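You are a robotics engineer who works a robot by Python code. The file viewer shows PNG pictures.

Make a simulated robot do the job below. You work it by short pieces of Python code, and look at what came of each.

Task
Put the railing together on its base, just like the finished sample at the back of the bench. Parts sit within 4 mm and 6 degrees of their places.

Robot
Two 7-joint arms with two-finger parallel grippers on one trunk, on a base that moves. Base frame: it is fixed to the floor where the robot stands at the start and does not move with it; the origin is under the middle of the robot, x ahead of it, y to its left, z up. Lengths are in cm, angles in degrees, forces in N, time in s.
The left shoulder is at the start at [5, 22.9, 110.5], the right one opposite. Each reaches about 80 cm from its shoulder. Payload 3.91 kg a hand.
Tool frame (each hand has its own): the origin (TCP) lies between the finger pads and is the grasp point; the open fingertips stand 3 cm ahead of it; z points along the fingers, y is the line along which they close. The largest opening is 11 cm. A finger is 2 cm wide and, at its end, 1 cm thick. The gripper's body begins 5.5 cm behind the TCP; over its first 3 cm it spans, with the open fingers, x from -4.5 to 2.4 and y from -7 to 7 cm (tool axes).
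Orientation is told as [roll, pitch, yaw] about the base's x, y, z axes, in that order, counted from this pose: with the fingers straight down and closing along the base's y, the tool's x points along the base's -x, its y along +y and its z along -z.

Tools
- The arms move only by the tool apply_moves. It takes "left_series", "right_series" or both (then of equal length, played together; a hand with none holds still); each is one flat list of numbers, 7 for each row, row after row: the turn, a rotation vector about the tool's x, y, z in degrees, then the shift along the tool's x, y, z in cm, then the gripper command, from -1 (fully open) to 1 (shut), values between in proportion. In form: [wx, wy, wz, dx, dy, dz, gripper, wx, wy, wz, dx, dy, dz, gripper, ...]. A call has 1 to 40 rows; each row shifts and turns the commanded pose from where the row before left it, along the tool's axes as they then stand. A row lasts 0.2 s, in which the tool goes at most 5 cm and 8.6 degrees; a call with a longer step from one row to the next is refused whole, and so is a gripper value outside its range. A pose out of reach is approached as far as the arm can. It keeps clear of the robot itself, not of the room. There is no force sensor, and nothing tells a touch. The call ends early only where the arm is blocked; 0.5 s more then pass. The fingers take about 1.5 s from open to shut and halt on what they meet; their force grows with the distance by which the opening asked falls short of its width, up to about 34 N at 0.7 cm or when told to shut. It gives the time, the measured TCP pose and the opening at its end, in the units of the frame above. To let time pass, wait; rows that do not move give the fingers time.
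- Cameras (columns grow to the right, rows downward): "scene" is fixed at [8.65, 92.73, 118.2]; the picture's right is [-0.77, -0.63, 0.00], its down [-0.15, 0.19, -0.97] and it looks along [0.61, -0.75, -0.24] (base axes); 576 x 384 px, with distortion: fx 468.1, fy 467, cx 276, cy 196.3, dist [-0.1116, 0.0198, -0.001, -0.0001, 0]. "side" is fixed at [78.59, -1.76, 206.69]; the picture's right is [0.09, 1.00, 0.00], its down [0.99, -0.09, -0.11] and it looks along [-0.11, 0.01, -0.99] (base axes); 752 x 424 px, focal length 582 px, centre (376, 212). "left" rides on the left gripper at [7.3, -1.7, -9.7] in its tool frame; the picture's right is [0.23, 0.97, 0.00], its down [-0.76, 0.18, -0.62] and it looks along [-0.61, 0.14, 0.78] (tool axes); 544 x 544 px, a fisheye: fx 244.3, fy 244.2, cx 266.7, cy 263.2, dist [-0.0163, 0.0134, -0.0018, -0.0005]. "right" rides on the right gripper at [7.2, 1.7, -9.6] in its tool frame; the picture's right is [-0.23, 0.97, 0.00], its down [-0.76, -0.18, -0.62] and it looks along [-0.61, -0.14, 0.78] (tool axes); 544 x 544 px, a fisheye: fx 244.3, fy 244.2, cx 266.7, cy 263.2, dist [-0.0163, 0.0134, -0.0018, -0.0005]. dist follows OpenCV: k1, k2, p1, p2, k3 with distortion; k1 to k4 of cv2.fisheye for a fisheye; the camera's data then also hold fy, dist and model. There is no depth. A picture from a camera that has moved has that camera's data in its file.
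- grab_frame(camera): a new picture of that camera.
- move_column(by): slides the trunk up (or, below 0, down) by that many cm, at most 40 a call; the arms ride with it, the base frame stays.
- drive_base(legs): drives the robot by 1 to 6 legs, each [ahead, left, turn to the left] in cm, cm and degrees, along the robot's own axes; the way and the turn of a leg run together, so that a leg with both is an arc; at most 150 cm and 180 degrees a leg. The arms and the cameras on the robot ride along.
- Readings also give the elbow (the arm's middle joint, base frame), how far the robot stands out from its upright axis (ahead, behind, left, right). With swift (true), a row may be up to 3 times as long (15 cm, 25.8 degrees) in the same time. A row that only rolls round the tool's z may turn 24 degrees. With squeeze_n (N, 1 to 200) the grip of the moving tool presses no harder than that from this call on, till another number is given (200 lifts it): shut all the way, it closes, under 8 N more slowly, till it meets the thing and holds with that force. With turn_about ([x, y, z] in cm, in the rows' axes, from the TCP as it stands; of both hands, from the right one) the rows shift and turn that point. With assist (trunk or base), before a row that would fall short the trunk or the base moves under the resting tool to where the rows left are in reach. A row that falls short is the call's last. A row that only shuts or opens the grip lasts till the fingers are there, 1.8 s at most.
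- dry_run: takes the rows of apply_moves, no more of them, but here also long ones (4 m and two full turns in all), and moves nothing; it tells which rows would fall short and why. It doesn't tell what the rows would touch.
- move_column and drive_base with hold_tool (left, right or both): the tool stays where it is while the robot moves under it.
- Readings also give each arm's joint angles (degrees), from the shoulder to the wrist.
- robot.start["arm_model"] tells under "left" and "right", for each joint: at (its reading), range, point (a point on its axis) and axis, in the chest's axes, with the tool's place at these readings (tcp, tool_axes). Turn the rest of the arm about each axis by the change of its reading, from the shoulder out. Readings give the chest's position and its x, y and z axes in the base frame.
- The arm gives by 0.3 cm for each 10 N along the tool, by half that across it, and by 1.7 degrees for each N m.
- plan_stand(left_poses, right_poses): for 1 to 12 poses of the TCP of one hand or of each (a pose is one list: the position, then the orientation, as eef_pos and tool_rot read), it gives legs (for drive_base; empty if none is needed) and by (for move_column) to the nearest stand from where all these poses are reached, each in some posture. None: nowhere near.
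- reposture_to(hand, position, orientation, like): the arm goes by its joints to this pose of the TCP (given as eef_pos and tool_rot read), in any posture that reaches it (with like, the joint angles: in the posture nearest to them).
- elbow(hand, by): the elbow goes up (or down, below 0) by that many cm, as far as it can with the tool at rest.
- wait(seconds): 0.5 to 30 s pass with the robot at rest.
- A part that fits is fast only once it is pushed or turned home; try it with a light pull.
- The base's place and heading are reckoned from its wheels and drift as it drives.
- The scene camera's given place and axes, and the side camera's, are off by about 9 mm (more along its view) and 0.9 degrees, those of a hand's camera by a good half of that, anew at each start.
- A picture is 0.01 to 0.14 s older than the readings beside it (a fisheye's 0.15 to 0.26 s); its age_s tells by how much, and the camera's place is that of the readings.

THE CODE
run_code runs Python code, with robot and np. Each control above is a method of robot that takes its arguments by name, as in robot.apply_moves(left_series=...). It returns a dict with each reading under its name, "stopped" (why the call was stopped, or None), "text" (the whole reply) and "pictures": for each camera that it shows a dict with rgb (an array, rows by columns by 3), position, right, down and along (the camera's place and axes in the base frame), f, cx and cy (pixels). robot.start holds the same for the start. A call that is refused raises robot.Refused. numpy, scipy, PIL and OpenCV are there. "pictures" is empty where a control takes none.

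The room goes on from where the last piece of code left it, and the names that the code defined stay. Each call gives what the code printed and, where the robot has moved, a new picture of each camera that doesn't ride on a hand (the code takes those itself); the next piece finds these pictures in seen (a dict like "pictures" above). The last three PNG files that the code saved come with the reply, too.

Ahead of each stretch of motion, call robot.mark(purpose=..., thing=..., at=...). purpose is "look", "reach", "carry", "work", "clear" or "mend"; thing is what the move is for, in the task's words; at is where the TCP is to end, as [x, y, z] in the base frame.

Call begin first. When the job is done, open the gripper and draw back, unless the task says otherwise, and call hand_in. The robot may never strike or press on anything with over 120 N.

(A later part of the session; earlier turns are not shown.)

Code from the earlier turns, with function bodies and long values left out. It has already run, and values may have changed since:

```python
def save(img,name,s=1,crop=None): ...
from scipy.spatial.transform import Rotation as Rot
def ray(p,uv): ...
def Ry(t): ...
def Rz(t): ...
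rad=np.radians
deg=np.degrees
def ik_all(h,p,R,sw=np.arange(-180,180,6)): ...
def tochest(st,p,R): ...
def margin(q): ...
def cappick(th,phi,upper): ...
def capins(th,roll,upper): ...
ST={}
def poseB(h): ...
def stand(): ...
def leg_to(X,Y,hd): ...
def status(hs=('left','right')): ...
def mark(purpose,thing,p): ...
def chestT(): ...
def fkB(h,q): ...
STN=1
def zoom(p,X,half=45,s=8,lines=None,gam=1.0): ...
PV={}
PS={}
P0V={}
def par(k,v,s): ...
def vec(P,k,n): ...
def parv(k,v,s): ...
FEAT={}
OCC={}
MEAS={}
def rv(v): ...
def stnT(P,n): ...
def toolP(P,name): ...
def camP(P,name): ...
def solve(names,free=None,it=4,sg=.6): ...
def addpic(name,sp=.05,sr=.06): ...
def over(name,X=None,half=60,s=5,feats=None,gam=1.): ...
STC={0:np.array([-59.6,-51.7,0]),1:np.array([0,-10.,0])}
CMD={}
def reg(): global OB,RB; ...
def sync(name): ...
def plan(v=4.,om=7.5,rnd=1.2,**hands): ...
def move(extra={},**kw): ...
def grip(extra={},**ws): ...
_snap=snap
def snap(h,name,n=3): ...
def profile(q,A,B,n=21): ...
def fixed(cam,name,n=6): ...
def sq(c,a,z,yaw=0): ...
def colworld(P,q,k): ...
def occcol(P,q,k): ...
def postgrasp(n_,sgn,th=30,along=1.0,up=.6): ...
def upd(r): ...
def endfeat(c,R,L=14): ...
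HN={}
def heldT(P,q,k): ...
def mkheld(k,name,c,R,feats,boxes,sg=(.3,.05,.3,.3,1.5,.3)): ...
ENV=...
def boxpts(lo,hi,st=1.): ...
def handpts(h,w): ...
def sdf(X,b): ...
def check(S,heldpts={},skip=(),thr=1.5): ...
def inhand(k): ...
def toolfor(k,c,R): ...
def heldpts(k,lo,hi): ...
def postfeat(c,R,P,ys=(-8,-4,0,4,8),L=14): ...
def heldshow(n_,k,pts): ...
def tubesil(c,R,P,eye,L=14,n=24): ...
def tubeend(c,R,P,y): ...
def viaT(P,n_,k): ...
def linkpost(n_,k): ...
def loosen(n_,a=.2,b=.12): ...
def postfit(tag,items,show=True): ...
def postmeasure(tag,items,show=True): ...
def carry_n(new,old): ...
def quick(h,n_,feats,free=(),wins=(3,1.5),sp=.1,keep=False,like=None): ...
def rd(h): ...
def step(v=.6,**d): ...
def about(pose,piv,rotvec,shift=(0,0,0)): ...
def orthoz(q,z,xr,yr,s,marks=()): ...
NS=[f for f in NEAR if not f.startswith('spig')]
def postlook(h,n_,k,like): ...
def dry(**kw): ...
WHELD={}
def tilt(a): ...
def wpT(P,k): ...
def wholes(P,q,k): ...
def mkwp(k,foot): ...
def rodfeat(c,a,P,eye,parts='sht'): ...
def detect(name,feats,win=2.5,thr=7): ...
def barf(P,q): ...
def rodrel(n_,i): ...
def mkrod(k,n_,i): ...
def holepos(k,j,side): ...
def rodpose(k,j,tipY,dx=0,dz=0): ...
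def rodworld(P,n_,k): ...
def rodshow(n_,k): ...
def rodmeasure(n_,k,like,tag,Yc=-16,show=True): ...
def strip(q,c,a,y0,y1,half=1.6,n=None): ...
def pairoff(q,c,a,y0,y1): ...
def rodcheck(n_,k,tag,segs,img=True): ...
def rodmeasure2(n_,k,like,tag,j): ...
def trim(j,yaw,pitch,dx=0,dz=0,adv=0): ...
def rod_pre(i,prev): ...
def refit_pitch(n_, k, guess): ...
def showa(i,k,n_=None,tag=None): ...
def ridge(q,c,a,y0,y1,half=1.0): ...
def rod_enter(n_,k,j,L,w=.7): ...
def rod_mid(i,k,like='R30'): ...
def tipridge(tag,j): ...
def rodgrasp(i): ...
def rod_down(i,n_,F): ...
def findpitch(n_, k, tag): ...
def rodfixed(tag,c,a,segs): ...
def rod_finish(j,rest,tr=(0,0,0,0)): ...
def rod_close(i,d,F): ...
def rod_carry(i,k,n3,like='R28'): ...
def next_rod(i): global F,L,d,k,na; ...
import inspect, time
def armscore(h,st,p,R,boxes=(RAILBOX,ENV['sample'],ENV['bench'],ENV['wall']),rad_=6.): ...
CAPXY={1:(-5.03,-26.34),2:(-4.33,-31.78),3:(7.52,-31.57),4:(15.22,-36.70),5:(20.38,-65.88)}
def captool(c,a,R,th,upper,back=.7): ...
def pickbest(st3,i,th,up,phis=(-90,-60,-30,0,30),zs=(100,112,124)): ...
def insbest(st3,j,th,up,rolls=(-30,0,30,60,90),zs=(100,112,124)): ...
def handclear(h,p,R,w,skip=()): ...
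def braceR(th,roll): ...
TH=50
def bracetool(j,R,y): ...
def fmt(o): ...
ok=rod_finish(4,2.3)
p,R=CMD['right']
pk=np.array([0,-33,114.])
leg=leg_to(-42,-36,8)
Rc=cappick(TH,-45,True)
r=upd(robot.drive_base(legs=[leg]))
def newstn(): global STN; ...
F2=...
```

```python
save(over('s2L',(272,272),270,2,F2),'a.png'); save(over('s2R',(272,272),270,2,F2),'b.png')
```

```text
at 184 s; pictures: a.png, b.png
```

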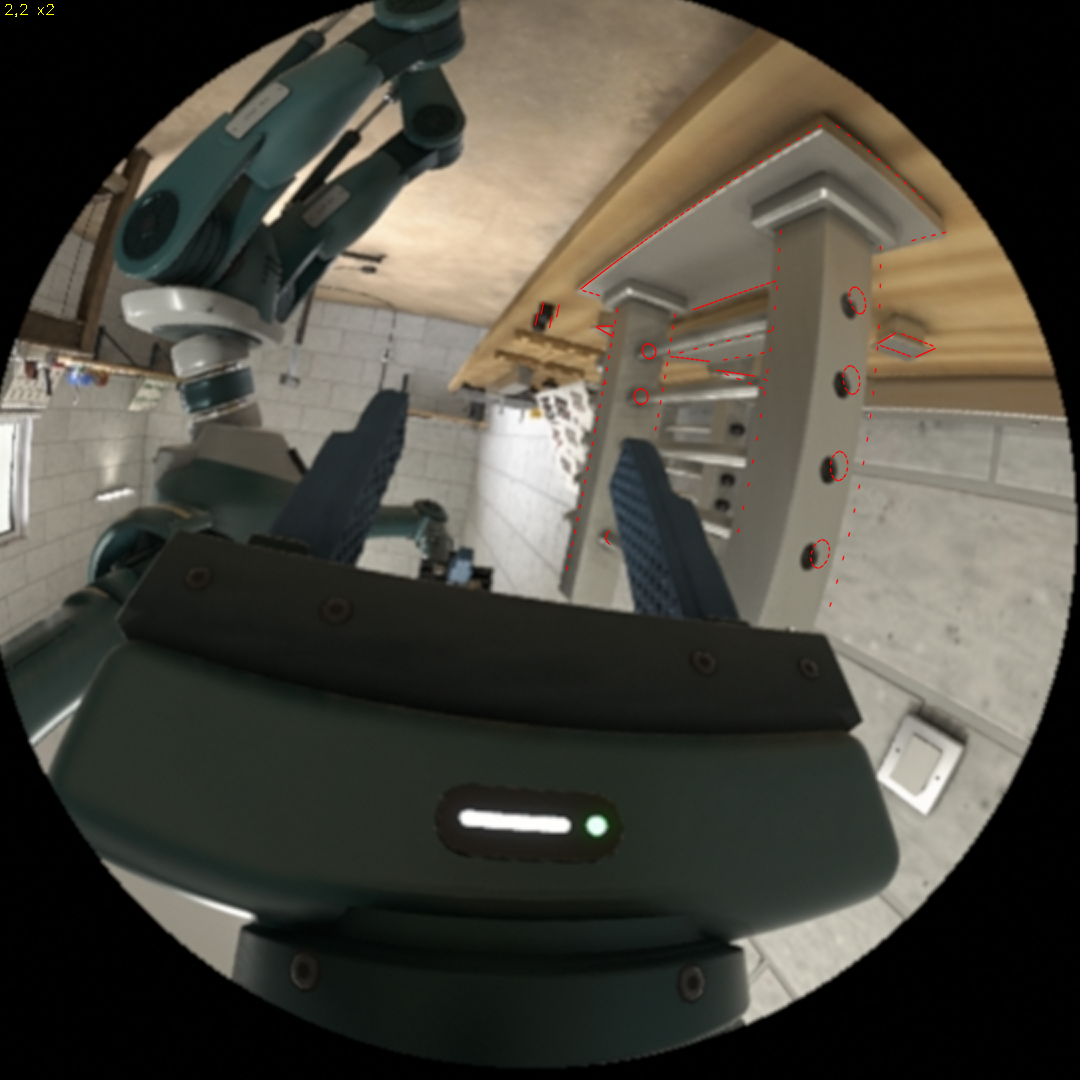

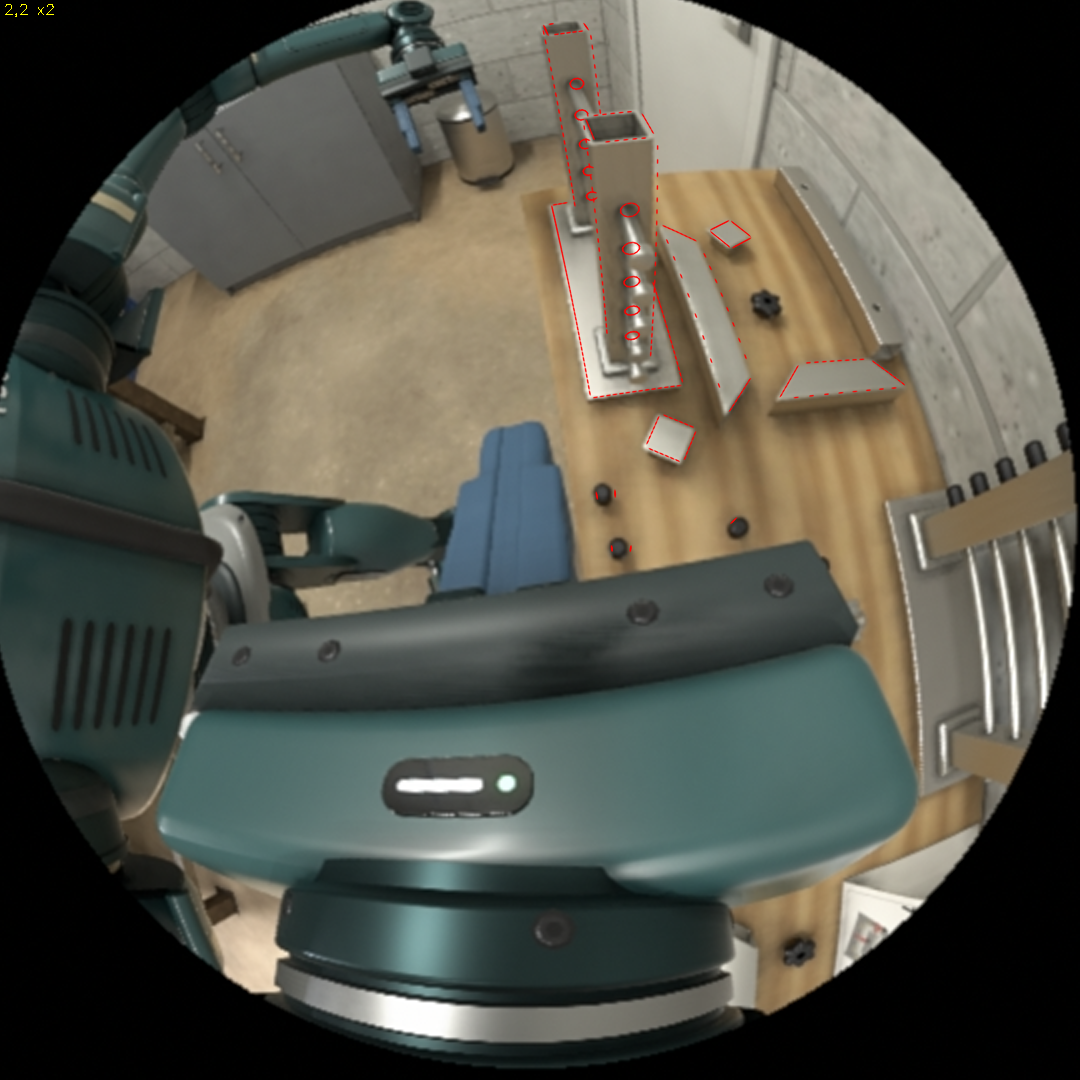

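```python
FL=['base','plug2','holewpL','silwpL','silwpR']; FR=['base','mit1','mit2','plug1','plug2','silwpL','silwpR','topwpL','topwpR','holerail','endrail']
for win in (6,3,1.5):
    detect('s2L',FL,win); detect('s2R',FR,min(win,4)); o=solve(['s2L','s2R'],['s2Ln','s2Rn','stn2_'],it=3); print(o,vec(PV,'stn2_',3))
print(vec(PV,'s2Ln',6),vec(PV,'s2Rn',6)); reg(); status(); sync('s2L'); sync('s2R'); print(CMD['left'][0],CMD['right'][0])
q=camP(PV,'s2R'); q1=camP(PV,'s2L')
save(np.hstack([zoom(q,(505,237),36,9),zoom(q1,(365,235),36,9)]),'a.png')
```

```text
{'s2L': (178, 0.98), 's2R': (293, 0.3)} [-0.16 -0.55  0.2 ]
{'s2L': (196, 0.52), 's2R': (295, 0.29)} [-0.19 -0.46  0.21]
{'s2L': (190, 0.43), 's2R': (285, 0.27)} [-0.18 -0.46  0.19]
[-0.04  0.07 -0.24  0.    0.14  0.19] [ 0.04 -0.06 -0.18 -0.11 -0.03 -0.22]
left [-14.51  16.08  98.87] z [0.121, -0.86, -0.495] x [-0.061, 0.492, -0.869] w 6.6 q [56, 90, -72, 74, 151, -97, -112] elb [-42.  18. 116.]
right [ -7.67 -35.58 113.98] z [-0.022, 0.787, -0.617] x [-0.012, 0.617, 0.787] w 0.0 q [89, 55, -68, 131, -71, 54, -6] elb [-11. -79. 117.]
stand [-41.36 -36.03   7.99 116.57] t 184.0
[-14.62  16.19  98.63] [ -7.56 -35.82 113.78]
at 184 s; pictures: a.png
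```

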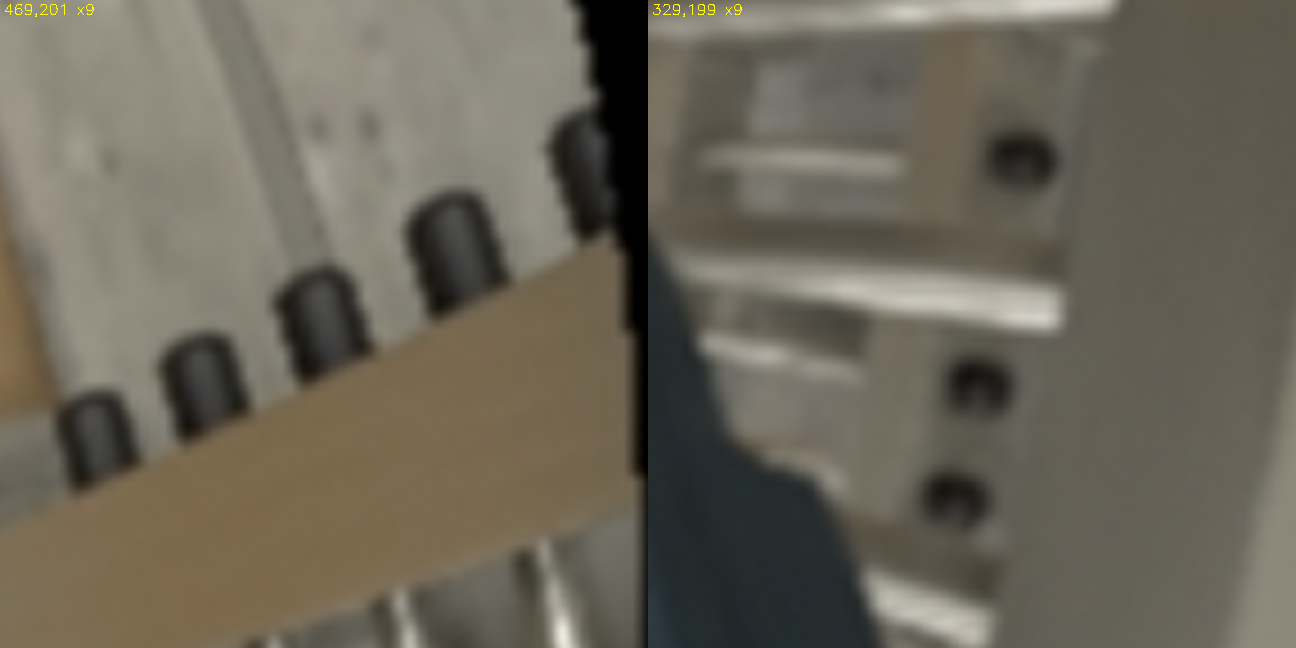

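```python
def pxat(x0,y0,s,u,v): return np.array([x0+(u+.5)/s-.5,y0+(v+.5)/s-.5])
def hitX(q,uv,X):
    d=np.ravel(ray(q,uv)); return q['position']+d*(X-q['position'][0])/d[0]
for u,v in ((92,392),(197,335),(312,268),(447,192)): print('cap end',hitX(q,pxat(469,201,9,u,v),29.8))
for u,v in ((105,478),(215,426),(335,368),(468,300)): print('post edge',hitX(q,pxat(469,201,9,u,v),27.8))
st=stand(); SW=np.arange(-30,181,10)
def fmt1(o,sg=-1): return '%4.0f sw%4.0f %s'%(o[sg][0],o[sg][1][0],np.round(o[sg][1][1:8]).astype(int)) if o[sg][1] is not None else 'NO'
for i,phs in ((1,(-60,-45,-30,-15,0)),(2,(-45,-30,-15)),(3,(-30,-15,0,15)),(4,(-30,-15,0))):
    for ph in phs:
        R=cappick(TH,ph,True); p=captool((*CAPXY[i],79.72),(0,0,-1),R,TH,True); print(' cap',i,ph,fmt1(armscore('left',st,p,R)),handclear('left',p,R,3.2,skip=['cap%d'%k for k in range(1,i+1)]+[('fingers','bench')]))
for j in (1,4):
    for ro in (0,20,40,60,80):
        R=capins(TH,ro,True); print(' ins',j,ro,fmt1(armscore('left',st,captool((0,15,87.2+4*j),(0,-1,0),R,TH,True),R)))
```

```text
cap end [ 29.8  -32.16  87.43]
cap end [ 29.8  -32.15  91.39]
cap end [ 29.8  -32.11  95.31]
cap end [ 29.8  -32.14  99.4 ]
post edge [ 27.8  -34.29  89.33]
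post edge [ 27.8  -34.29  93.16]
post edge [ 27.8 -34.3  96.9]
post edge [ 27.8  -34.3  100.63]
 cap 1 -60   24 sw  30 [  0  25 -25 120  52 -65 145] (0.7, 'body', 'rod0')
 cap 1 -45   18 sw  70 [  32   50  -73  126   22  -40 -150] (1.7, 'fingers', 'plug1')
 cap 1 -30   15 sw  40 [   6   36  -50  129    7  -56 -154] (1.6, 'fingers', 'cap2')
 cap 1 -15   15 sw  20 [  -3   24  -46  129  -11  -65 -148] (1.7, 'fingers', 'cap2')
 cap 1 0   18 sw  40 [  21   28  -74  126  -19  -86 -110] (1.9, 'fingers', 'cap2')
 cap 2 -45   21 sw  60 [  33   39  -75  123   17  -48 -148] (3.4, 'body', 'bench')
 cap 2 -30   20 sw  30 [   9   26  -55  124    1  -61 -152] (3.4, 'body', 'bench')
 cap 2 -15   21 sw  30 [  14   23  -66  123  -14  -74 -130] (4.3, 'body', 'bench')
 cap 3 -30    5 sw  30 [  21   15  -47  104   15  -57 -165] (0.9, 'body', 'plug1')
 cap 3 -15   25 sw  30 [  22   13  -53  104   -2  -65 -143] (0.9, 'body', 'plug1')
 cap 3 0   33 sw  40 [  32   12  -67  101  -10  -77 -117] (1.1, 'body', 'plug1')
 cap 3 15   26 sw  40 [  35    5  -70   94  -14  -89 -104] (1.5, 'body', 'bar1')
 cap 4 -30    2 sw   0 [ 21 -11 -27  82   8 -56 170] (0.4, 'fingers', 'sad1')
 cap 4 -15   19 sw  20 [  28   -4  -47   82   -4  -59 -151] (0.5, 'fingers', 'sad1')
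 cap 4 0   21 sw  40 [  41   -2  -66   77   -7  -69 -118] (0.3, 'fingers', 'sad1')
 ins 1 0   18 sw 110 [  85   56 -108   35  140  -97 -123]
 ins 1 20   31 sw  90 [  63   69  -69   55  129  -84 -127]
 ins 1 40   35 sw  70 [  23   66  -15   64  119  -80 -137]
 ins 1 60   24 sw  30 [  15   42   26   67   96  -91 -148]
 ins 1 80   14 sw 130 [  76   76 -122   63 -150  -69  145]
 ins 4 0   11 sw 110 [ 107   57 -122   40  145 -104 -115]
 ins 4 20   24 sw  90 [  96   73  -95   59  135  -91 -118]
 ins 4 40   31 sw  70 [  36   75  -21   70  125  -84 -125]
 ins 4 60   33 sw  60 [   9   67   11   76  125  -77 -139]
 ins 4 80   27 sw 150 [ -39  117  -16   76 -129  -75  143]
at 184 s; pictures: none, as the robot has not moved
```

```python
def qsol(h,p,R,sg,sw,st=None):
    o=ik_all(h,*tochest(st or stand(),p,R),np.array([sw])); o=o[o[:,6]*sg>0]
    return o[np.argmax(margin(o[:,1:8])),1:8] if len(o) else None
def qnow(h): return np.array(ST[h+'_joint angles'],float)
def jpath(h,pose0,q0,pose1,q1,w=None,n=8,bump=(0,0,0)):
    a=fkB(h,q0); b=fkB(h,q1); d0=pose0[0]-a[0]; d1=pose1[0]-b[0]
    r0=Rot.from_matrix(pose0[1]@a[1].T).as_rotvec(); r1=Rot.from_matrix(pose1[1]@b[1].T).as_rotvec(); W=[]
    for t in np.linspace(0,1,n+1)[1:]:
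        p,R,_=fkB(h,q0+(q1-q0)*t); W.append((p+d0*(1-t)+d1*t+np.array(bump)*np.sin(np.pi*t),Rot.from_rotvec(r0*(1-t)+r1*t).as_matrix()@R,w if t>.4 else None))
    return W
def swnow(h):
    C,A=chestT(); p,R=poseB(h); o=ik_all(h,A.T@(p-C),A.T@R,np.arange(-60,181,5)); i=np.argmin(np.abs(o[:,1:8]-qnow(h)).sum(1)); return o[i,0]
print('swivel now',swnow('left'),swnow('right'))
ENV['rod4']=((-.9,-18.1,102.3),(.9,11,104.1))
PHI={1:-10,2:-10,3:-5,4:-12}
def cappose(i,up=0):
    R=cappick(TH,PHI[i],True); return captool((PV['cap%d_0'%i],PV['cap%d_1'%i],79.72),(0,0,-1),R,TH,True)+[0,0,up]-np.array([R[0,2],R[1,2],0])*up*.4,R
for sw in (30,50,70,90): print(sw,qsol('left',*cappose(1,5),-1,sw))
q1=qsol('left',*cappose(1,5),-1,50); W=jpath('left',CMD['left'],qnow('left'),cappose(1,5),q1,3.6)
for w in W: print(w[0],w[1][:,2])
S=plan(left=W); print(len(S['left'])); check(S,thr=5)
```

```text
swivel now 100.0 80.0
30 [   9.59   28.4   -58.16  137.51  -12.83  -82.15 -133.01]
50 [  29.59   35.51  -76.82  137.51   -8.2   -85.63 -114.34]
70 [ 52.28  36.31 -98.23 137.51  -2.72 -87.44 -95.52]
90 [  73.22   30.56 -117.85  137.51    3.05  -87.39  -76.62]
[-16.06  11.52  90.68] [-0.21 -0.72 -0.66]
[-17.52   8.17  84.45] [-0.44 -0.47 -0.76]
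[-17.72   5.24  79.76] [-0.5  -0.17 -0.85]
[-16.27   1.54  76.59] [-0.38  0.08 -0.92]
[-13.63  -3.82  75.31] [-0.13  0.2  -0.97]
[-10.78 -10.91  76.51] [ 0.2   0.18 -0.96]
[ -8.73 -18.8   80.77] [ 0.51  0.05 -0.86]
[ -8.17 -25.78  88.11] [ 0.75 -0.13 -0.64]
27
left near: {('body', 'poL'): (4.1, 8.5), ('wrist', 'poL'): (-0.3, 10.0), ('wrist', 'rod3'): (0.8, 9.5), ('wrist', 'rod4'): (2.6, 8.5), ('body', 'bench'): (0.3, 14.5), ('body', 'base'): (2.9, 13.0), ('wrist', 'rod2'): (1.2, 11.0), ('cam', 'bench'): (2.2, 12.5), ('wrist', 'rod1'): (3.1, 11.5), ('fingers', 'bench'): (-1.4, 21.5), ('cam', 'base'): (0.8, 13.0), ('cam', 'coL'): (1.9, 12.5), ('cam', 'poL'): (1.9, 12.5), ('cam', 'rod0'): (1.4, 16.0), ('wrist', 'rod0'): (4.8, 12.0), ('wrist', 'base'): (4.9, 14.0), ('cam', 'rod1'): (2.0, 18.0), ('wrist', 'poR'): (3.2, 15.0), ('body', 'coR'): (4.6, 14.5), ('cam', 'coR'): (2.6, 17.5), ('cam', 'poR'): (0.4, 18.0), ('cam', 'rod2'): (3.4, 21.5), ('fingers', 'base'): (1.3, 22.0), ('body', 'cap1'): (4.9, 21.0), ('fingers', 'coR'): (3.8, 21.5), ('fingers', 'cap1'): (1.1, 23.5), ('cam', 'rod3'): (4.9, 22.5), ('fingers', 'plug1'): (4.9, 23.5), ('fingers', 'cap2'): (4.4, 25.0)}
at 184 s; pictures: none, as the robot has not moved
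```

```python
def along(h,S,sg,sws=(40,70,100),k=3,st=None):
    for p,R,w in S[::k]+[S[-1]]:
        s=''
        for sw in sws:
            o=ik_all(h,*tochest(st or stand(),p,R),np.array([sw])); o=o[o[:,6]*sg>0]
            s+=' | '+(str(np.round(o[np.argmax(margin(o[:,1:8])),1:8]).astype(int)) if len(o) else 'NO')
        print(np.round(p).astype(int),s)
def slerp(Ra,Rb,t): return Ra@rv(deg(Rot.from_matrix(Ra.T@Rb).as_rotvec())*t)
p1,R1c=cappose(1,5); Ra=CMD['left'][1]
print(deg(Rot.from_matrix(R1c@Ra.T).as_rotvec()))
W=[((-12,-8,96),slerp(Ra,R1c,.55),3.6),(p1,R1c,3.6)]
S=plan(left=W,rnd=2); print(len(S['left'])); check(S,thr=4); along('left',S['left'],-1,k=2)
```

```text
[ 85.03 -88.19 -68.77]
23
left near: {('fingers', 'cap1'): (3.7, 22.0)}
[-15  16  99]  | NO | [  -4   71   14   73  128 -110  -97] | [ -22   88    8   73  149  -98 -111]
[-14  14  98]  | NO | [  -8   70   18   80  126 -107  -99] | [ 112   92 -125   80  147  -93 -113]
[-14  10  98]  | NO | [ -15   69   24   95  121  -99 -103] | [  74   95  -87   95  141  -82 -118]
[-13   5  97]  | NO | [ -19   68   26  108  114  -92 -106] | [  62   97  -74  108  134  -71 -120]
[-13   1  97]  | [   0   44   24  120   91 -111 -104] | [ -18   68   24  120  105  -85 -107] | [  50   97  -62  120  123  -61 -119]
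[-12  -4  96]  | [   1   42   18  131   82 -107 -107] | [ -13   68   16  131   94  -80 -106] | [  28   96  -39  131  108  -53 -112]
[-12  -8  96]  | [   2   40    8  139   69 -104 -111] | [  -1   68   -1  139   79  -76 -104] | [-33  96  19 139  86 -48 -99]
[-11 -12  94]  | NO | NO | NO
[-10 -16  92]  | NO | NO | NO
[ -9 -20  91]  | NO | NO | NO
[ -9 -24  89]  | [  17   34  -61  140   -5  -85 -123] | [ 51  41 -94 140   2 -86 -94] | [  83   31 -124  140    9  -83  -66]
[ -8 -26  88]  | [  19   33  -67  138  -11  -84 -124] | [ 52  36 -98 138  -3 -87 -96] | [  82   26 -126  138    6  -87  -67]
[ -8 -26  88]  | [  19   33  -67  138  -11  -84 -124] | [ 52  36 -98 138  -3 -87 -96] | [  82   26 -126  138    6  -87  -67]
at 184 s; pictures: none, as the robot has not moved
```

```python
W=[((-10.5,2,92),slerp(Ra,R1c,.33),3.6),((-8.5,-13,88),slerp(Ra,R1c,.7),3.6),(p1,R1c,3.6)]
S=plan(left=W,rnd=2); print(len(S['left'])); check(S,thr=5); along('left',S['left'],-1,k=2)
ok=dry(left=W,rnd=2)
```

```text
23
left near: {('body', 'poL'): (2.9, 6.5), ('body', 'rod3'): (3.6, 8.0), ('body', 'rod2'): (4.4, 9.0), ('body', 'rod4'): (4.3, 7.5), ('cam', 'poL'): (2.9, 10.0), ('cam', 'rod2'): (3.5, 12.0), ('cam', 'rod3'): (3.0, 13.5), ('fingers', 'poR'): (3.8, 14.0), ('body', 'poR'): (3.6, 12.0), ('cam', 'rod4'): (4.3, 15.0), ('fingers', 'rod0'): (4.7, 19.0), ('fingers', 'base'): (4.1, 17.0), ('fingers', 'bench'): (4.4, 16.0), ('fingers', 'coR'): (4.3, 16.5), ('cam', 'poR'): (2.4, 15.5), ('fingers', 'cap1'): (3.7, 20.0), ('fingers', 'cap2'): (4.5, 22.0)}
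[-15  16  99]  | NO | [  -4   71   14   73  128 -110  -97] | [ -22   88    8   73  149  -98 -111]
[-14  14  98]  | NO | [  -6   70   16   79  126 -106 -100] | [ -44   88   30   79  146  -93 -114]
[-13  10  96]  | NO | [ -10   68   17   92  119  -98 -106] | [ 109   92 -123   92  140  -81 -119]
[-12   6  94]  | [   3   44   23  103   92 -113 -105] | [ -10   66   14  103  110  -90 -110] | [ 104   92 -120  103  131  -69 -122]
[-11   1  92]  | [   1   41   18  113   83 -107 -112] | [  -9   65    9  113   99  -82 -112] | [   3   90  -21  113  119  -58 -121]
[-10  -3  91]  | [  -1   39   12  123   73 -101 -117] | [  -6   64    0  123   87  -75 -112] | [  84   87 -104  123  102  -49 -114]
[-9 -7 90]  | [  -2   37    4  130   60  -96 -122] | [   1   64  -12  130   71  -71 -110] | [  84   82 -107  130   78  -44 -101]
[ -9 -11  89]  | [  -2   36   -8  136   45  -90 -125] | [  11   62  -31  136   52  -68 -106] | [  83   73 -111  136   51  -46  -85]
[ -8 -15  88]  | [   0   37  -23  140   29  -85 -125] | [  26   59  -54  140   32  -70 -100] | [  83   61 -116  140   29  -55  -73]
[ -8 -20  88]  | [   7   37  -42  141   11  -83 -124] | [ 40  52 -77 141  15 -76 -96] | [  83   47 -121  141   15  -69  -67]
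[ -8 -24  88]  | [  16   34  -60  139   -5  -83 -123] | [ 50  41 -93 139   2 -84 -95] | [  82   32 -125  139    8  -82  -66]
[ -8 -26  88]  | [  19   33  -67  138  -11  -84 -124] | [ 52  36 -98 138  -3 -87 -96] | [  82   26 -126  138    6  -87  -67]
[ -8 -26  88]  | [  19   33  -67  138  -11  -84 -124] | [ 52  36 -98 138  -3 -87 -96] | [  82   26 -126  138    6  -87  -67]
dry 22 every row is in reach
at 184 s; pictures: scene, side
```

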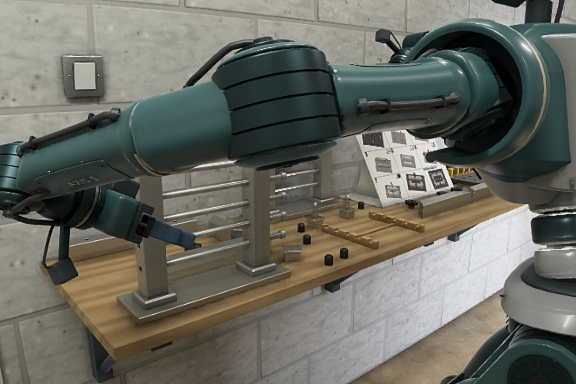

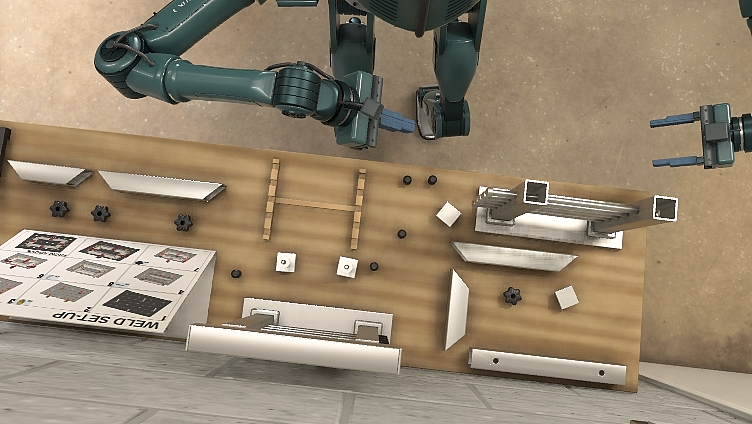

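```python
p1,R1c=cappose(1,4.5)
W=[((-12,2,91),slerp(Ra,R1c,.33),3.6),((-9.5,-13,87),slerp(Ra,R1c,.68),3.6),(p1,R1c,3.6)]
S=plan(left=W,rnd=2); check(S,thr=3.6)
q4=[(qsol('left',p,R,-1,70) if qsol('left',p,R,-1,70) is not None else np.full(7,999))[3] for p,R,_ in S['left']]; print(max(q4))
if max(q4)<142.5:
    mark('reach','first black cap',cappose(1)[0]); move(left=W,rnd=2); status(('left',)); print(swnow('left'))
    FC=['base','plug1','mit1','mit2','cap2_','cap3_','cap4_','sad1','silwpR']
    quick('left','c1a',FC,wins=(4,1.5),sp=.25)
    save(over('c1a',(272,200),190,2,FC+['cap1_']),'a.png')
```

```text
left near: {('cam', 'poR'): (3.1, 15.5), ('fingers', 'bench'): (3.5, 16.0), ('fingers', 'cap1'): (3.2, 21.5)}
140.4834609189352
left rows 22 err [ 0.06 -0.27  0.31] [-0.21 -0.07 -0.04] w 3.55
left [ -7.96 -26.08  87.92] z [0.755, -0.136, -0.641] x [0.632, -0.109, 0.767] w 3.55 q [49, 36, -94, 136, -3, -87, -99] elb [-23.   7.  99.]
stand [-41.39 -36.07   7.99 116.44] t 188.9
65.0
c1a (133, 0.45) n [-0.26 -0.08  0.04  0.02  0.02 -0.05]
at 189 s; pictures: scene, side, a.png
```

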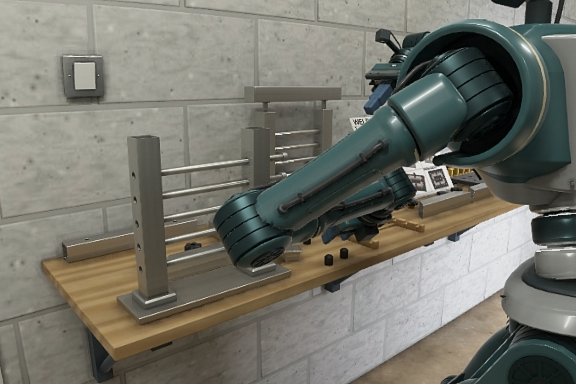

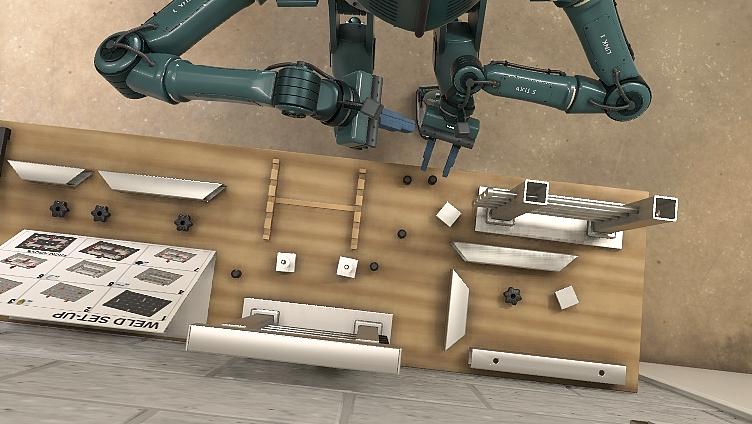

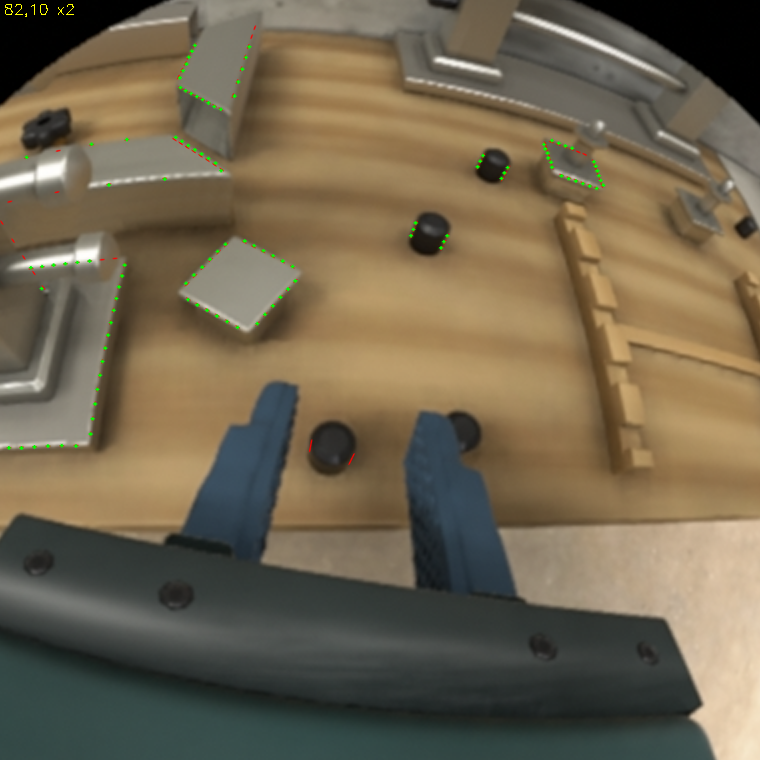

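```python
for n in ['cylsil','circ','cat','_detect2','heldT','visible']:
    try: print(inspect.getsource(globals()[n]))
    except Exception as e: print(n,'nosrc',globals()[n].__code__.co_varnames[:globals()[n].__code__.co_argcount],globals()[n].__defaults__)
q=camP(PV,'c1a'); o=FEAT['cap1_'](PV,q); print(type(o),[np.shape(x) for x in o]); print(o[0][:3],o[1][:3])
print({k:round(v,3) for k,v in PV.items() if not re.match(r'.*n\d$',k) and len(k)<6} if 'import re' and (re:=__import__('re')) else '')
t=np.linspace(0,2*np.pi,60); c=np.array([PV['cap1_0'],PV['cap1_1'],79.72])
ring=lambda c,r,h:c+np.c_[r*np.cos(t),r*np.sin(t),h+0*t]
c3=np.array([PV['cap3_0'],PV['cap3_1'],79.72])
save(np.hstack([zoom(q,c+[0,0,1],20,14,gam=.6),zoom(q,c+[0,0,1],20,14,[(ring(c,.9,0),(255,0,0)),(ring(c,.9,2.1),(0,255,0))],gam=.6)]),'a.png')
```

```text
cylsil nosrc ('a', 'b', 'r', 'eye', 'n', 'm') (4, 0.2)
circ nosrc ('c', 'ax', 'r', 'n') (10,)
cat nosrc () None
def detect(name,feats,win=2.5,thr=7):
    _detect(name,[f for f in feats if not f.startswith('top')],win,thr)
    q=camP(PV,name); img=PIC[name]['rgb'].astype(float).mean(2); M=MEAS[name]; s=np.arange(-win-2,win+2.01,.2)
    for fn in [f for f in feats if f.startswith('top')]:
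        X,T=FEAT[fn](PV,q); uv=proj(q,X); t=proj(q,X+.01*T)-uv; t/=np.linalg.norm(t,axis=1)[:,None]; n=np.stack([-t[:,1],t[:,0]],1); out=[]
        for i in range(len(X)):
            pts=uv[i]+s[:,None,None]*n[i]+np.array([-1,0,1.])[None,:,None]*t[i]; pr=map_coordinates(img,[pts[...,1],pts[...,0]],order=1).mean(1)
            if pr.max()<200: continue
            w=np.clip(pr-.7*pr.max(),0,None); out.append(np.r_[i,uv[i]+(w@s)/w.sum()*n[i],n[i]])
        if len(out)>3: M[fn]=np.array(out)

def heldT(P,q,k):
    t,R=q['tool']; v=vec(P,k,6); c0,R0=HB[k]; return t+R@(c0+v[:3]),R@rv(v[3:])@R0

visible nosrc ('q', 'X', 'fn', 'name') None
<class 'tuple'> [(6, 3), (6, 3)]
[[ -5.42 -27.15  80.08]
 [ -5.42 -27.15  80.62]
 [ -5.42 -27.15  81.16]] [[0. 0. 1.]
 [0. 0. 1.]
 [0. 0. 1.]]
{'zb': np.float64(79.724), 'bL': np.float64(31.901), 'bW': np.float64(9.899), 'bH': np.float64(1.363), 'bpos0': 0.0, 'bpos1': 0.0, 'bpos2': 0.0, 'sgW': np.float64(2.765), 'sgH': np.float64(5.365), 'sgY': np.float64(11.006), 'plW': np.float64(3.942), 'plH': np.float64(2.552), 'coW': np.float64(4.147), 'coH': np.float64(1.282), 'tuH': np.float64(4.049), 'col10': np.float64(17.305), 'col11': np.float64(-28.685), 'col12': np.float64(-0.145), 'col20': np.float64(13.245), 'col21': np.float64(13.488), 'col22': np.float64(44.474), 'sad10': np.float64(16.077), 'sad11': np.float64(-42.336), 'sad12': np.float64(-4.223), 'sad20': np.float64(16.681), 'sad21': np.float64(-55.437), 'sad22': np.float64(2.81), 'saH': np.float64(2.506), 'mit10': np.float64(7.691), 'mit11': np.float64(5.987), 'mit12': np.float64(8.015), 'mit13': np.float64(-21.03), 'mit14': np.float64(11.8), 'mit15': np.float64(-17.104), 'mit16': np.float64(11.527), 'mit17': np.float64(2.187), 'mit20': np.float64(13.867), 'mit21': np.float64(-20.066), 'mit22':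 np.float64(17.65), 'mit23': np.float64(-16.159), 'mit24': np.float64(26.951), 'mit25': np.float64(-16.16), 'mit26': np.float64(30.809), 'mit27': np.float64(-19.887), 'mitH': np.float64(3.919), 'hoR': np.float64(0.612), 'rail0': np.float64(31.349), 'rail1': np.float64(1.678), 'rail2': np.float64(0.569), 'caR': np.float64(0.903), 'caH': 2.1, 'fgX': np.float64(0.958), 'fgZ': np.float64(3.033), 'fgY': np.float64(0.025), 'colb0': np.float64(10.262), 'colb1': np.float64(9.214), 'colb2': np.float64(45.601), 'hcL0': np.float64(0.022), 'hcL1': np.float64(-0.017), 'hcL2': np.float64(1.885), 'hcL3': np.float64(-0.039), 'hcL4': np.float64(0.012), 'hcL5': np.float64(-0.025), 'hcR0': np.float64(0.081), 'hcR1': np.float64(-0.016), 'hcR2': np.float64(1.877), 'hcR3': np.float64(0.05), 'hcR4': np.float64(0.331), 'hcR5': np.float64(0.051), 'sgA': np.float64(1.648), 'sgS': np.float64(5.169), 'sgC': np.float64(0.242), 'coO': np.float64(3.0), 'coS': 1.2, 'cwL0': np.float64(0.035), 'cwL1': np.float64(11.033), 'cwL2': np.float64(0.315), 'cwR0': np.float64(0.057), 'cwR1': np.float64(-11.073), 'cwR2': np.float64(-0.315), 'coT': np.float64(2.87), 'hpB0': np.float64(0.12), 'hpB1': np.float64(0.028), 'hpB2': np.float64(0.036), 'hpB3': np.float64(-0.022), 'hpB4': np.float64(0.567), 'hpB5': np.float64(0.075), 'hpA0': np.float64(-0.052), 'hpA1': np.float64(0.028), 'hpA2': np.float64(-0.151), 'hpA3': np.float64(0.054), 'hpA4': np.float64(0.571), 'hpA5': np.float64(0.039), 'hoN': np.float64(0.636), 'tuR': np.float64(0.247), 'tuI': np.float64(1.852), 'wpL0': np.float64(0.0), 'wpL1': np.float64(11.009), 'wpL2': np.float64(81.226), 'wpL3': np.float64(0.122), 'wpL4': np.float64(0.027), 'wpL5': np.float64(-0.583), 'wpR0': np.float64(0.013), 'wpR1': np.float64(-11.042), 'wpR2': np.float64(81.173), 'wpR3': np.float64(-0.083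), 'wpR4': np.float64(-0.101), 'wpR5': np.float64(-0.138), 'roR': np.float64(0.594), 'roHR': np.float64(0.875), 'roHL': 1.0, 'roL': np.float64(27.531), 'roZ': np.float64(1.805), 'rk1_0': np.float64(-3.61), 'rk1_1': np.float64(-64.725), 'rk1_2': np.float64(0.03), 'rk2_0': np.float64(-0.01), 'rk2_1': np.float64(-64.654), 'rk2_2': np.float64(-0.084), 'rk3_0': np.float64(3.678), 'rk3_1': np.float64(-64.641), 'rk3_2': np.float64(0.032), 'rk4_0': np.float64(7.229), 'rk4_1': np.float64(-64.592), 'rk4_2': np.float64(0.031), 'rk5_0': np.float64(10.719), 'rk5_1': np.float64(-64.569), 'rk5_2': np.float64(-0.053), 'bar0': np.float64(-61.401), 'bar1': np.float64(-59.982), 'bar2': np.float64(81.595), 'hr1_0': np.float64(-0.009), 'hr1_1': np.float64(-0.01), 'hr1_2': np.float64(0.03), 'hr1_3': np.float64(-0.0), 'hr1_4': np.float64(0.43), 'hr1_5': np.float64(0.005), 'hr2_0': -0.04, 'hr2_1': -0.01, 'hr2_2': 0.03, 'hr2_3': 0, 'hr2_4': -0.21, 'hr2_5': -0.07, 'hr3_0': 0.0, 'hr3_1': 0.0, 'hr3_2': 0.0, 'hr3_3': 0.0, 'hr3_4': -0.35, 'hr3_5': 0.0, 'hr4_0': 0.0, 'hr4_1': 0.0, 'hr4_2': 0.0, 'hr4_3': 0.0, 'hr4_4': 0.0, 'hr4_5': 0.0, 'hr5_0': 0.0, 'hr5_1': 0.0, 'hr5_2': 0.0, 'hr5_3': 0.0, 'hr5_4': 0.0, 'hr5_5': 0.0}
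at 189 s; pictures: a.png
```

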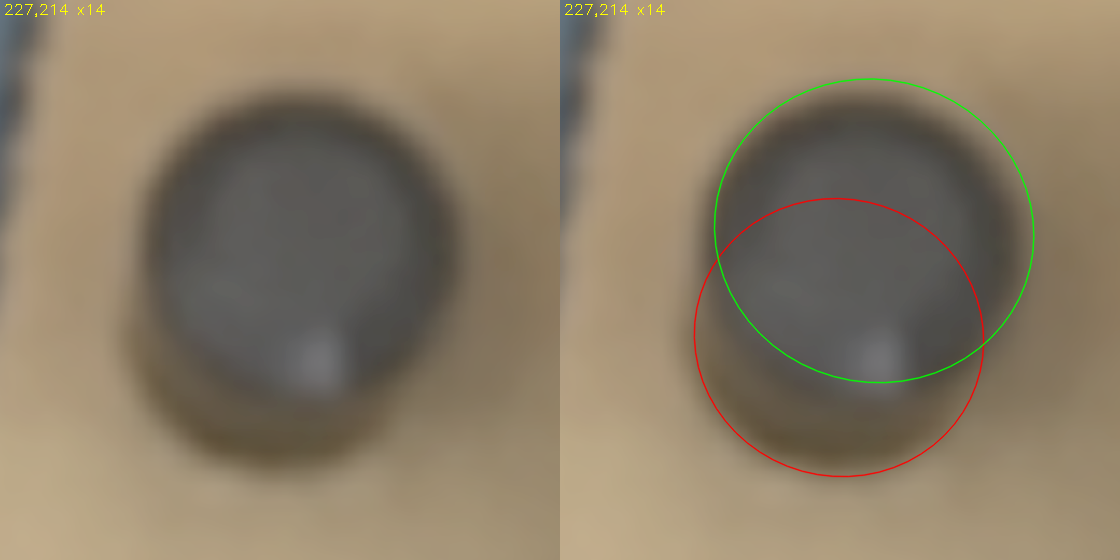

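```python
par('capS',1.85,.15)
def capsil(c,R,P,q,lo=True):
    """c: centre of the opening, R[:,2]: axis from opening to closed end"""
    a=R[:,2]; e=q['position']-c; u=e-a*(e@a); u/=np.linalg.norm(u); v=np.cross(a,u); r=P['caR']; X=[];T=[]
    for h,angs in ((P['capS'],np.linspace(105,255,9)),(0.03,np.linspace(-65,65,7))):
        for an in rad(angs): X.append(c+a*h+r*(np.cos(an)*u+np.sin(an)*v)); T.append(-np.sin(an)*u+np.cos(an)*v)
    return np.array(X),np.array(T)
for i in range(1,6): FEAT['capf%d'%i]=lambda P,q,i=i:capsil(np.array([P['cap%d_0'%i],P['cap%d_1'%i],P['zb']]),np.eye(3),P,q)
def fitcap(n_,i,extra=()):
    for k in (0,1): PS['cap%d_%d'%(i,k)]=1.; P0V['cap%d_%d'%(i,k)]=PV['cap%d_%d'%(i,k)]
    M=MEAS.get(n_,{}); MEAS[n_]={}
    for win in (5,2.5,1.5): detect(n_,['capf%d'%i],win); o=solve([n_],['cap%d_'%i]+list(extra),it=2)
    print('cap',i,vec(PV,'cap%d_'%i,2),o,PV['capS'])
fitcap('c1a',1,['capS'])
sync('c1a'); p,R=cappose(1); print(CMD['left'][0],p)
move(v=1.6,left=[(p+[0,0,1.8],R,None),(p+[0,0,.15],R,None,.8)])
quick('left','c1b',['base','plug1','mit1','mit2','capf3','capf4','sad1','capf1'],wins=(3,1.5),sp=.2,like='c1a'); print(toolP(PV,'c1b')[0],p)
save(over('c1b',(260,200),130,3,['base','plug1','mit1','mit2','capf3','capf4','sad1','capf1']),'a.png')
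```

```text
cap 1 [ -5.03 -26.29] {'c1a': (16, 0.1)} 1.8782965152910656
[ -8.22 -26.04  88.05] [ -6.66 -26.    83.11]
left rows 7 err [ 0.32  0.29 -0.07] [ 0.2  -0.34  0.1 ] w 3.55
c1b (136, 0.37) n [-0.43 -0.3  -0.04 -0.03  0.05 -0.02]
[ -6.73 -25.9   83.1 ] [ -6.66 -26.    83.11]
at 191 s; pictures: scene, side, a.png
```

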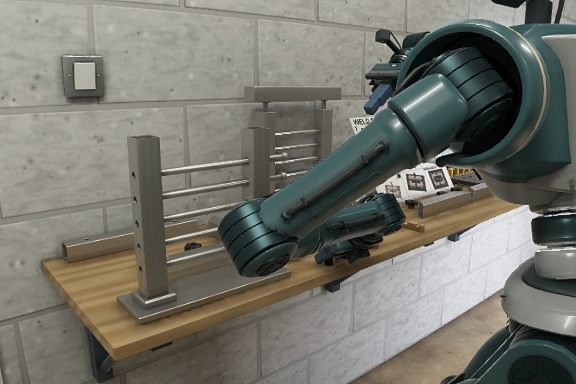

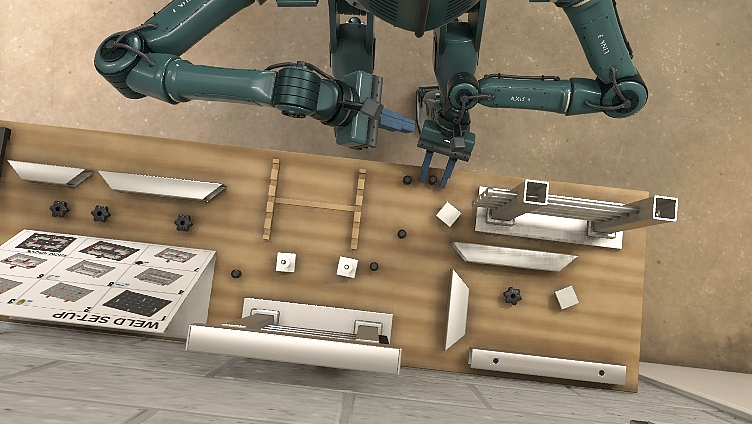

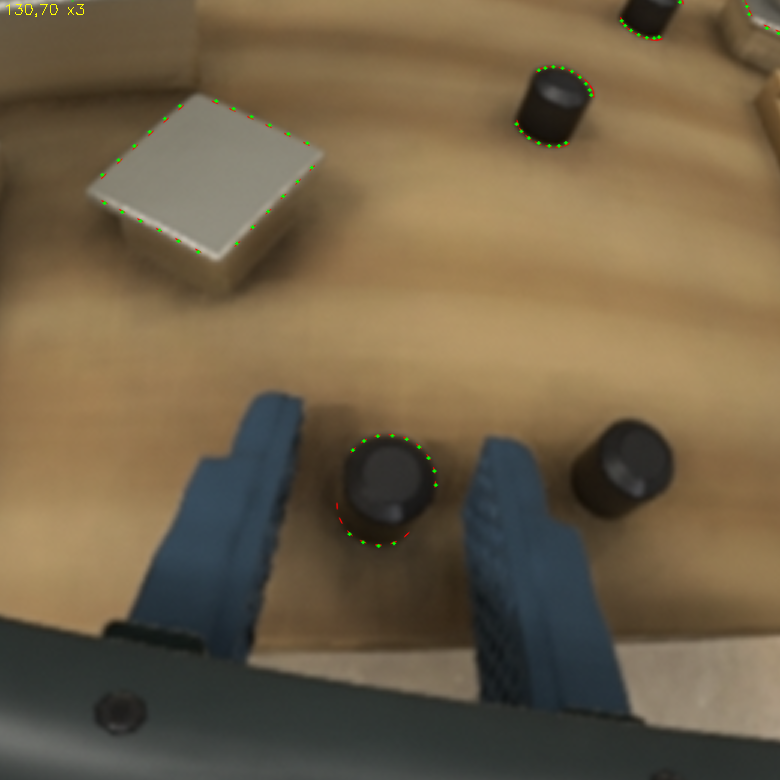

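```python
sync('c1b'); grip(left=0)
def holdcap(i,n_,like,feats):
    quick('left',n_,feats,wins=(2.5,1.5),sp=.1,like=like); k='hk%d_'%i
    t,R=toolP(PV,n_); c=np.array([PV['cap%d_0'%i],PV['cap%d_1'%i],PV['zb']]); c-=R[:,1]*((c-t)@R[:,1])
    mkheld(k,n_,c,np.eye(3),{'caph%d'%i:capsil},[],sg=(.15,.06,.15,.3,1.,.3))
    for win in (3,1.5): detect(n_,['caph%d'%i],win); o=solve([n_],[k],it=2)
    print(k,vec(PV,k,6),o,inhand(k)[0],inhand(k)[1][:,2]); sync(n_); return k
k=holdcap(1,'c1c','c1b',['base','plug1','mit1','mit2','capf2','capf3','capf4','sad1'])
save(over('c1c',(262,232),40,9,['caph1']),'a.png')
def inspose(k,j,y,roll,dx=0,dz=0):
    """tool pose with the cap's opening at Y=y on the rod's axis"""
    c0,R0=inhand(k); Rt=capins(TH,roll,True); a=Rt@R0[:,2]; ax=np.cross(a,[0,1,0]); Rt=rv(deg(ax))@Rt
    return np.array([dx,y,ZR[j]+dz])-Rt@c0,Rt
ZR=[87.2+4*j for j in range(5)]
def carryW(p0,R0,p1,R1):
    return [(p0+[-.5,0,3.2],None,None,1.6),((-9.5,-13,87),slerp(R0,R1,.3),None),((-11.5,3,92),slerp(R0,R1,.62),None),((-8,20,p1[2]*.8+92*.2),slerp(R0,R1,.93),None),(p1,R1,None,2.5)]
pi_,Ri=inspose(k,4,17.6,40); W=carryW(*CMD['left'],pi_,Ri)
Rb=braceR(35,0); WR=[(bracetool(4,Rb,-24)+[-1,0,3],Rb,0),(bracetool(4,Rb,-19.3),Rb,0,2)]
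S=plan(left=W,right=WR,rnd=2); print(len(S['left'])); WHELD['left']=1.8; WHELD['right']=0; check(S,thr=4,skip=['cap1']); along('left',S['left'],-1,k=3); along('right',S['right'],1,k=12)
```

```text
left w 1.74 err [0.39 0.19 0.09]
c1c (137, 0.34) n [-0.32 -0.3  -0.02 -0.03  0.13 -0.01]
hk1_ [ 0.    0.01 -0.03 -0.   -0.12 -0.  ] {'c1c': (146, 0.32)} [-1.57  0.01  3.38] [ 0.77 -0.01 -0.64]
23
left near: {('fingers', 'bench'): (0.8, 0.5), ('fingers', 'plug1'): (2.8, 0.5), ('fingers', 'cap2'): (2.6, 0.5), ('fingers', 'base'): (3.4, 6.0), ('fingers', 'poL'): (3.4, 16.5)}
right near: {('fingers', 'rod4'): (1.2, 22.0), ('fingers', 'rod3'): (2.8, 22.0)}
[ -7 -26  83]  | [  16   33  -67  128  -14  -74 -122] | [  48   36 -100  128   -8  -80  -94] | [  76   25 -128  128    0  -82  -67]
[ -7 -25  85]  | [  15   34  -63  133  -11  -77 -123] | [ 48  39 -97 133  -5 -81 -95] | [  79   29 -127  133    2  -81  -67]
[ -9 -18  87]  | [  -4   39  -34  140    9  -70 -129] | [ 28  56 -70 140   6 -66 -98] | [  77   53 -122  140    2  -64  -67]
[-10  -9  88]  | [ -19   32    6  140   45  -74 -142] | [ -20   60   -5  140   44  -54 -120] | [ 38  84 -73 140  30 -36 -88]
[-11   2  92]  | [ -16   34   30  127   73  -88 -141] | [ -34   57   29  127   85  -61 -135] | [  95  103 -117  127   98  -34 -136]
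[-10  11  97]  | [  -6   46   36  105   90  -97 -132] | [ -31   65   38  105  109  -73 -136] | [  80  102  -94  105  133  -52 -150]
[ -7  19 102]  | [  13   57   26   81   98 -102 -126] | [  -5   75   19   81  121  -84 -133] | [  27   94  -37   81  147  -70 -147]
[ -1  21 104]  | [  36   60    5   63  100 -102 -123] | [  43   75  -27   63  125  -87 -129] | [ 115   80 -123   63  152  -77 -141]
[ -1  21 104]  | [  38   60    4   62  100 -102 -123] | [  47   74  -31   62  125  -88 -129] | [ 113   79 -121   62  152  -77 -141]
[ -8 -36 114]  | [ 54  29 -26 132 -89  91   1] | [ 76  50 -54 132 -77  63  -2] | [ 121   56 -104  132  -56   38  -16]
[ -2 -27 107]  | [  49   20  -38  118 -106   80  -10] | [ 72  36 -65 118 -92  55  -6] | [ 103   39 -101  118  -73   29  -10]
[  0 -22 104]  | [  49   14  -44  108 -112   74  -14] | [ 71  27 -70 108 -98  50  -7] | [  98   29 -101  108  -79   26   -8]
at 192 s; pictures: scene, side, a.png
```

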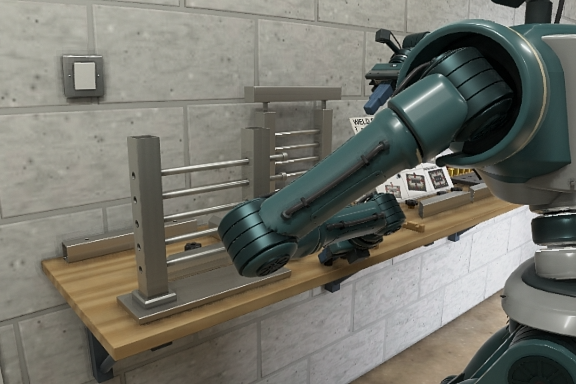

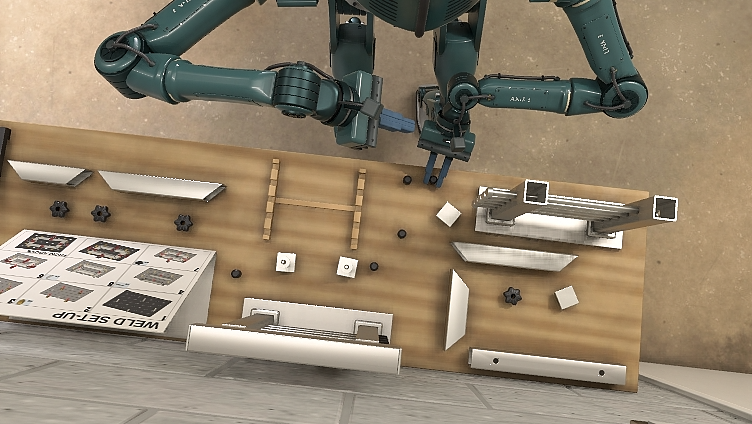

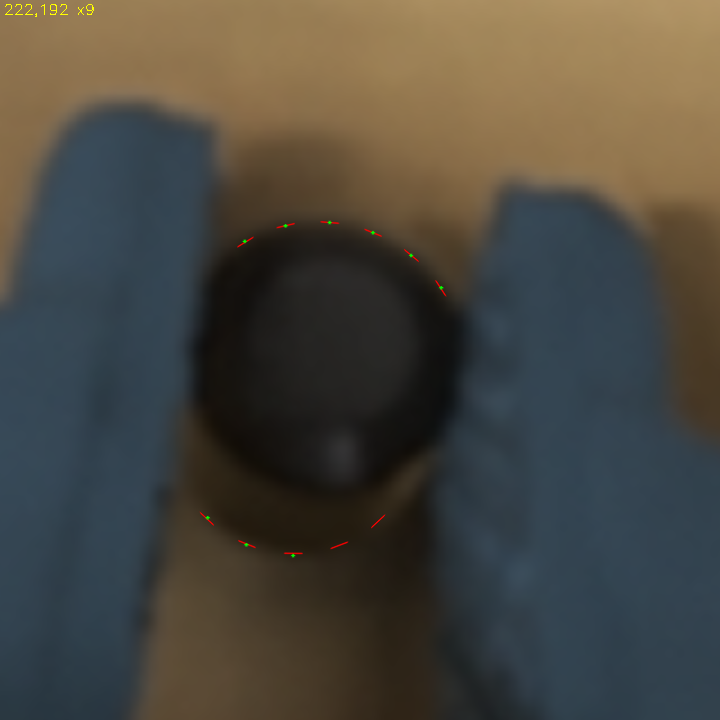

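```python
ENV.pop('cap1'); mark('carry','first black cap',inspose(k,4,13.05,40)[0])
move(left=W,right=WR,rnd=2); status()
HN[k].append('c1d')
FI=['base','holewpL','silwpL','topwpL']; FB=['base','silwpR','topwpR','silwpL','topwpL','mit1','plug2']
quick('left','c1d',FI,wins=(5,2.5,1.5),sp=.3); quick('right','b4a',FB,wins=(4,1.5),sp=.3)
heldshow('c1d',k,[(0,0,0)]); t,R=toolP(PV,'b4a'); print('corner',t+R@[1,0,3])
save(over('c1d',(260,215),150,3,FI+['caph1']),'a.png'); save(over('b4a',(280,190),150,3,FB),'b.png')
```

```text
left rows 22 err [0.45 0.11 0.03] [0.16 0.35 0.07] w 1.74
right rows 22 err [-0.05  0.32  0.27] [ 0.2   0.06 -0.02] w 0.0
left [ -0.57  21.08 104.46] z [0.49, -0.635, -0.597] x [0.409, 0.772, -0.486] w 1.74 q [74, 78, -69, 61, 137, -82, -134] elb [-36.  18. 115.]
right [ -0.05 -22.01 104.37] z [-0.0, 0.821, -0.571] x [0.001, 0.571, 0.821] w 0.0 q [80, 29, -80, 108, -92, 42, -6] elb [ -4. -67. 112.]
stand [-41.39 -36.07   7.99 116.4 ] t 197.5
c1d (149, 0.27) n [-0.28  0.07 -0.02  0.04  0.07 -0.  ]
b4a (171, 0.3) n [-0.21 -0.49 -0.01 -0.04  0.06  0.02]
c1d hk1_ tool [ -0.85  21.15 104.44] [array([  0.17,  17.79, 103.19])] axes [[0.494, 0.003, -0.87], [-0.87, 0.001, -0.494], [-0.001, 1.0, 0.003]]
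corner [ -0.22 -19.49 103.45]
at 197 s; pictures: scene, side, a.png, b.png
```

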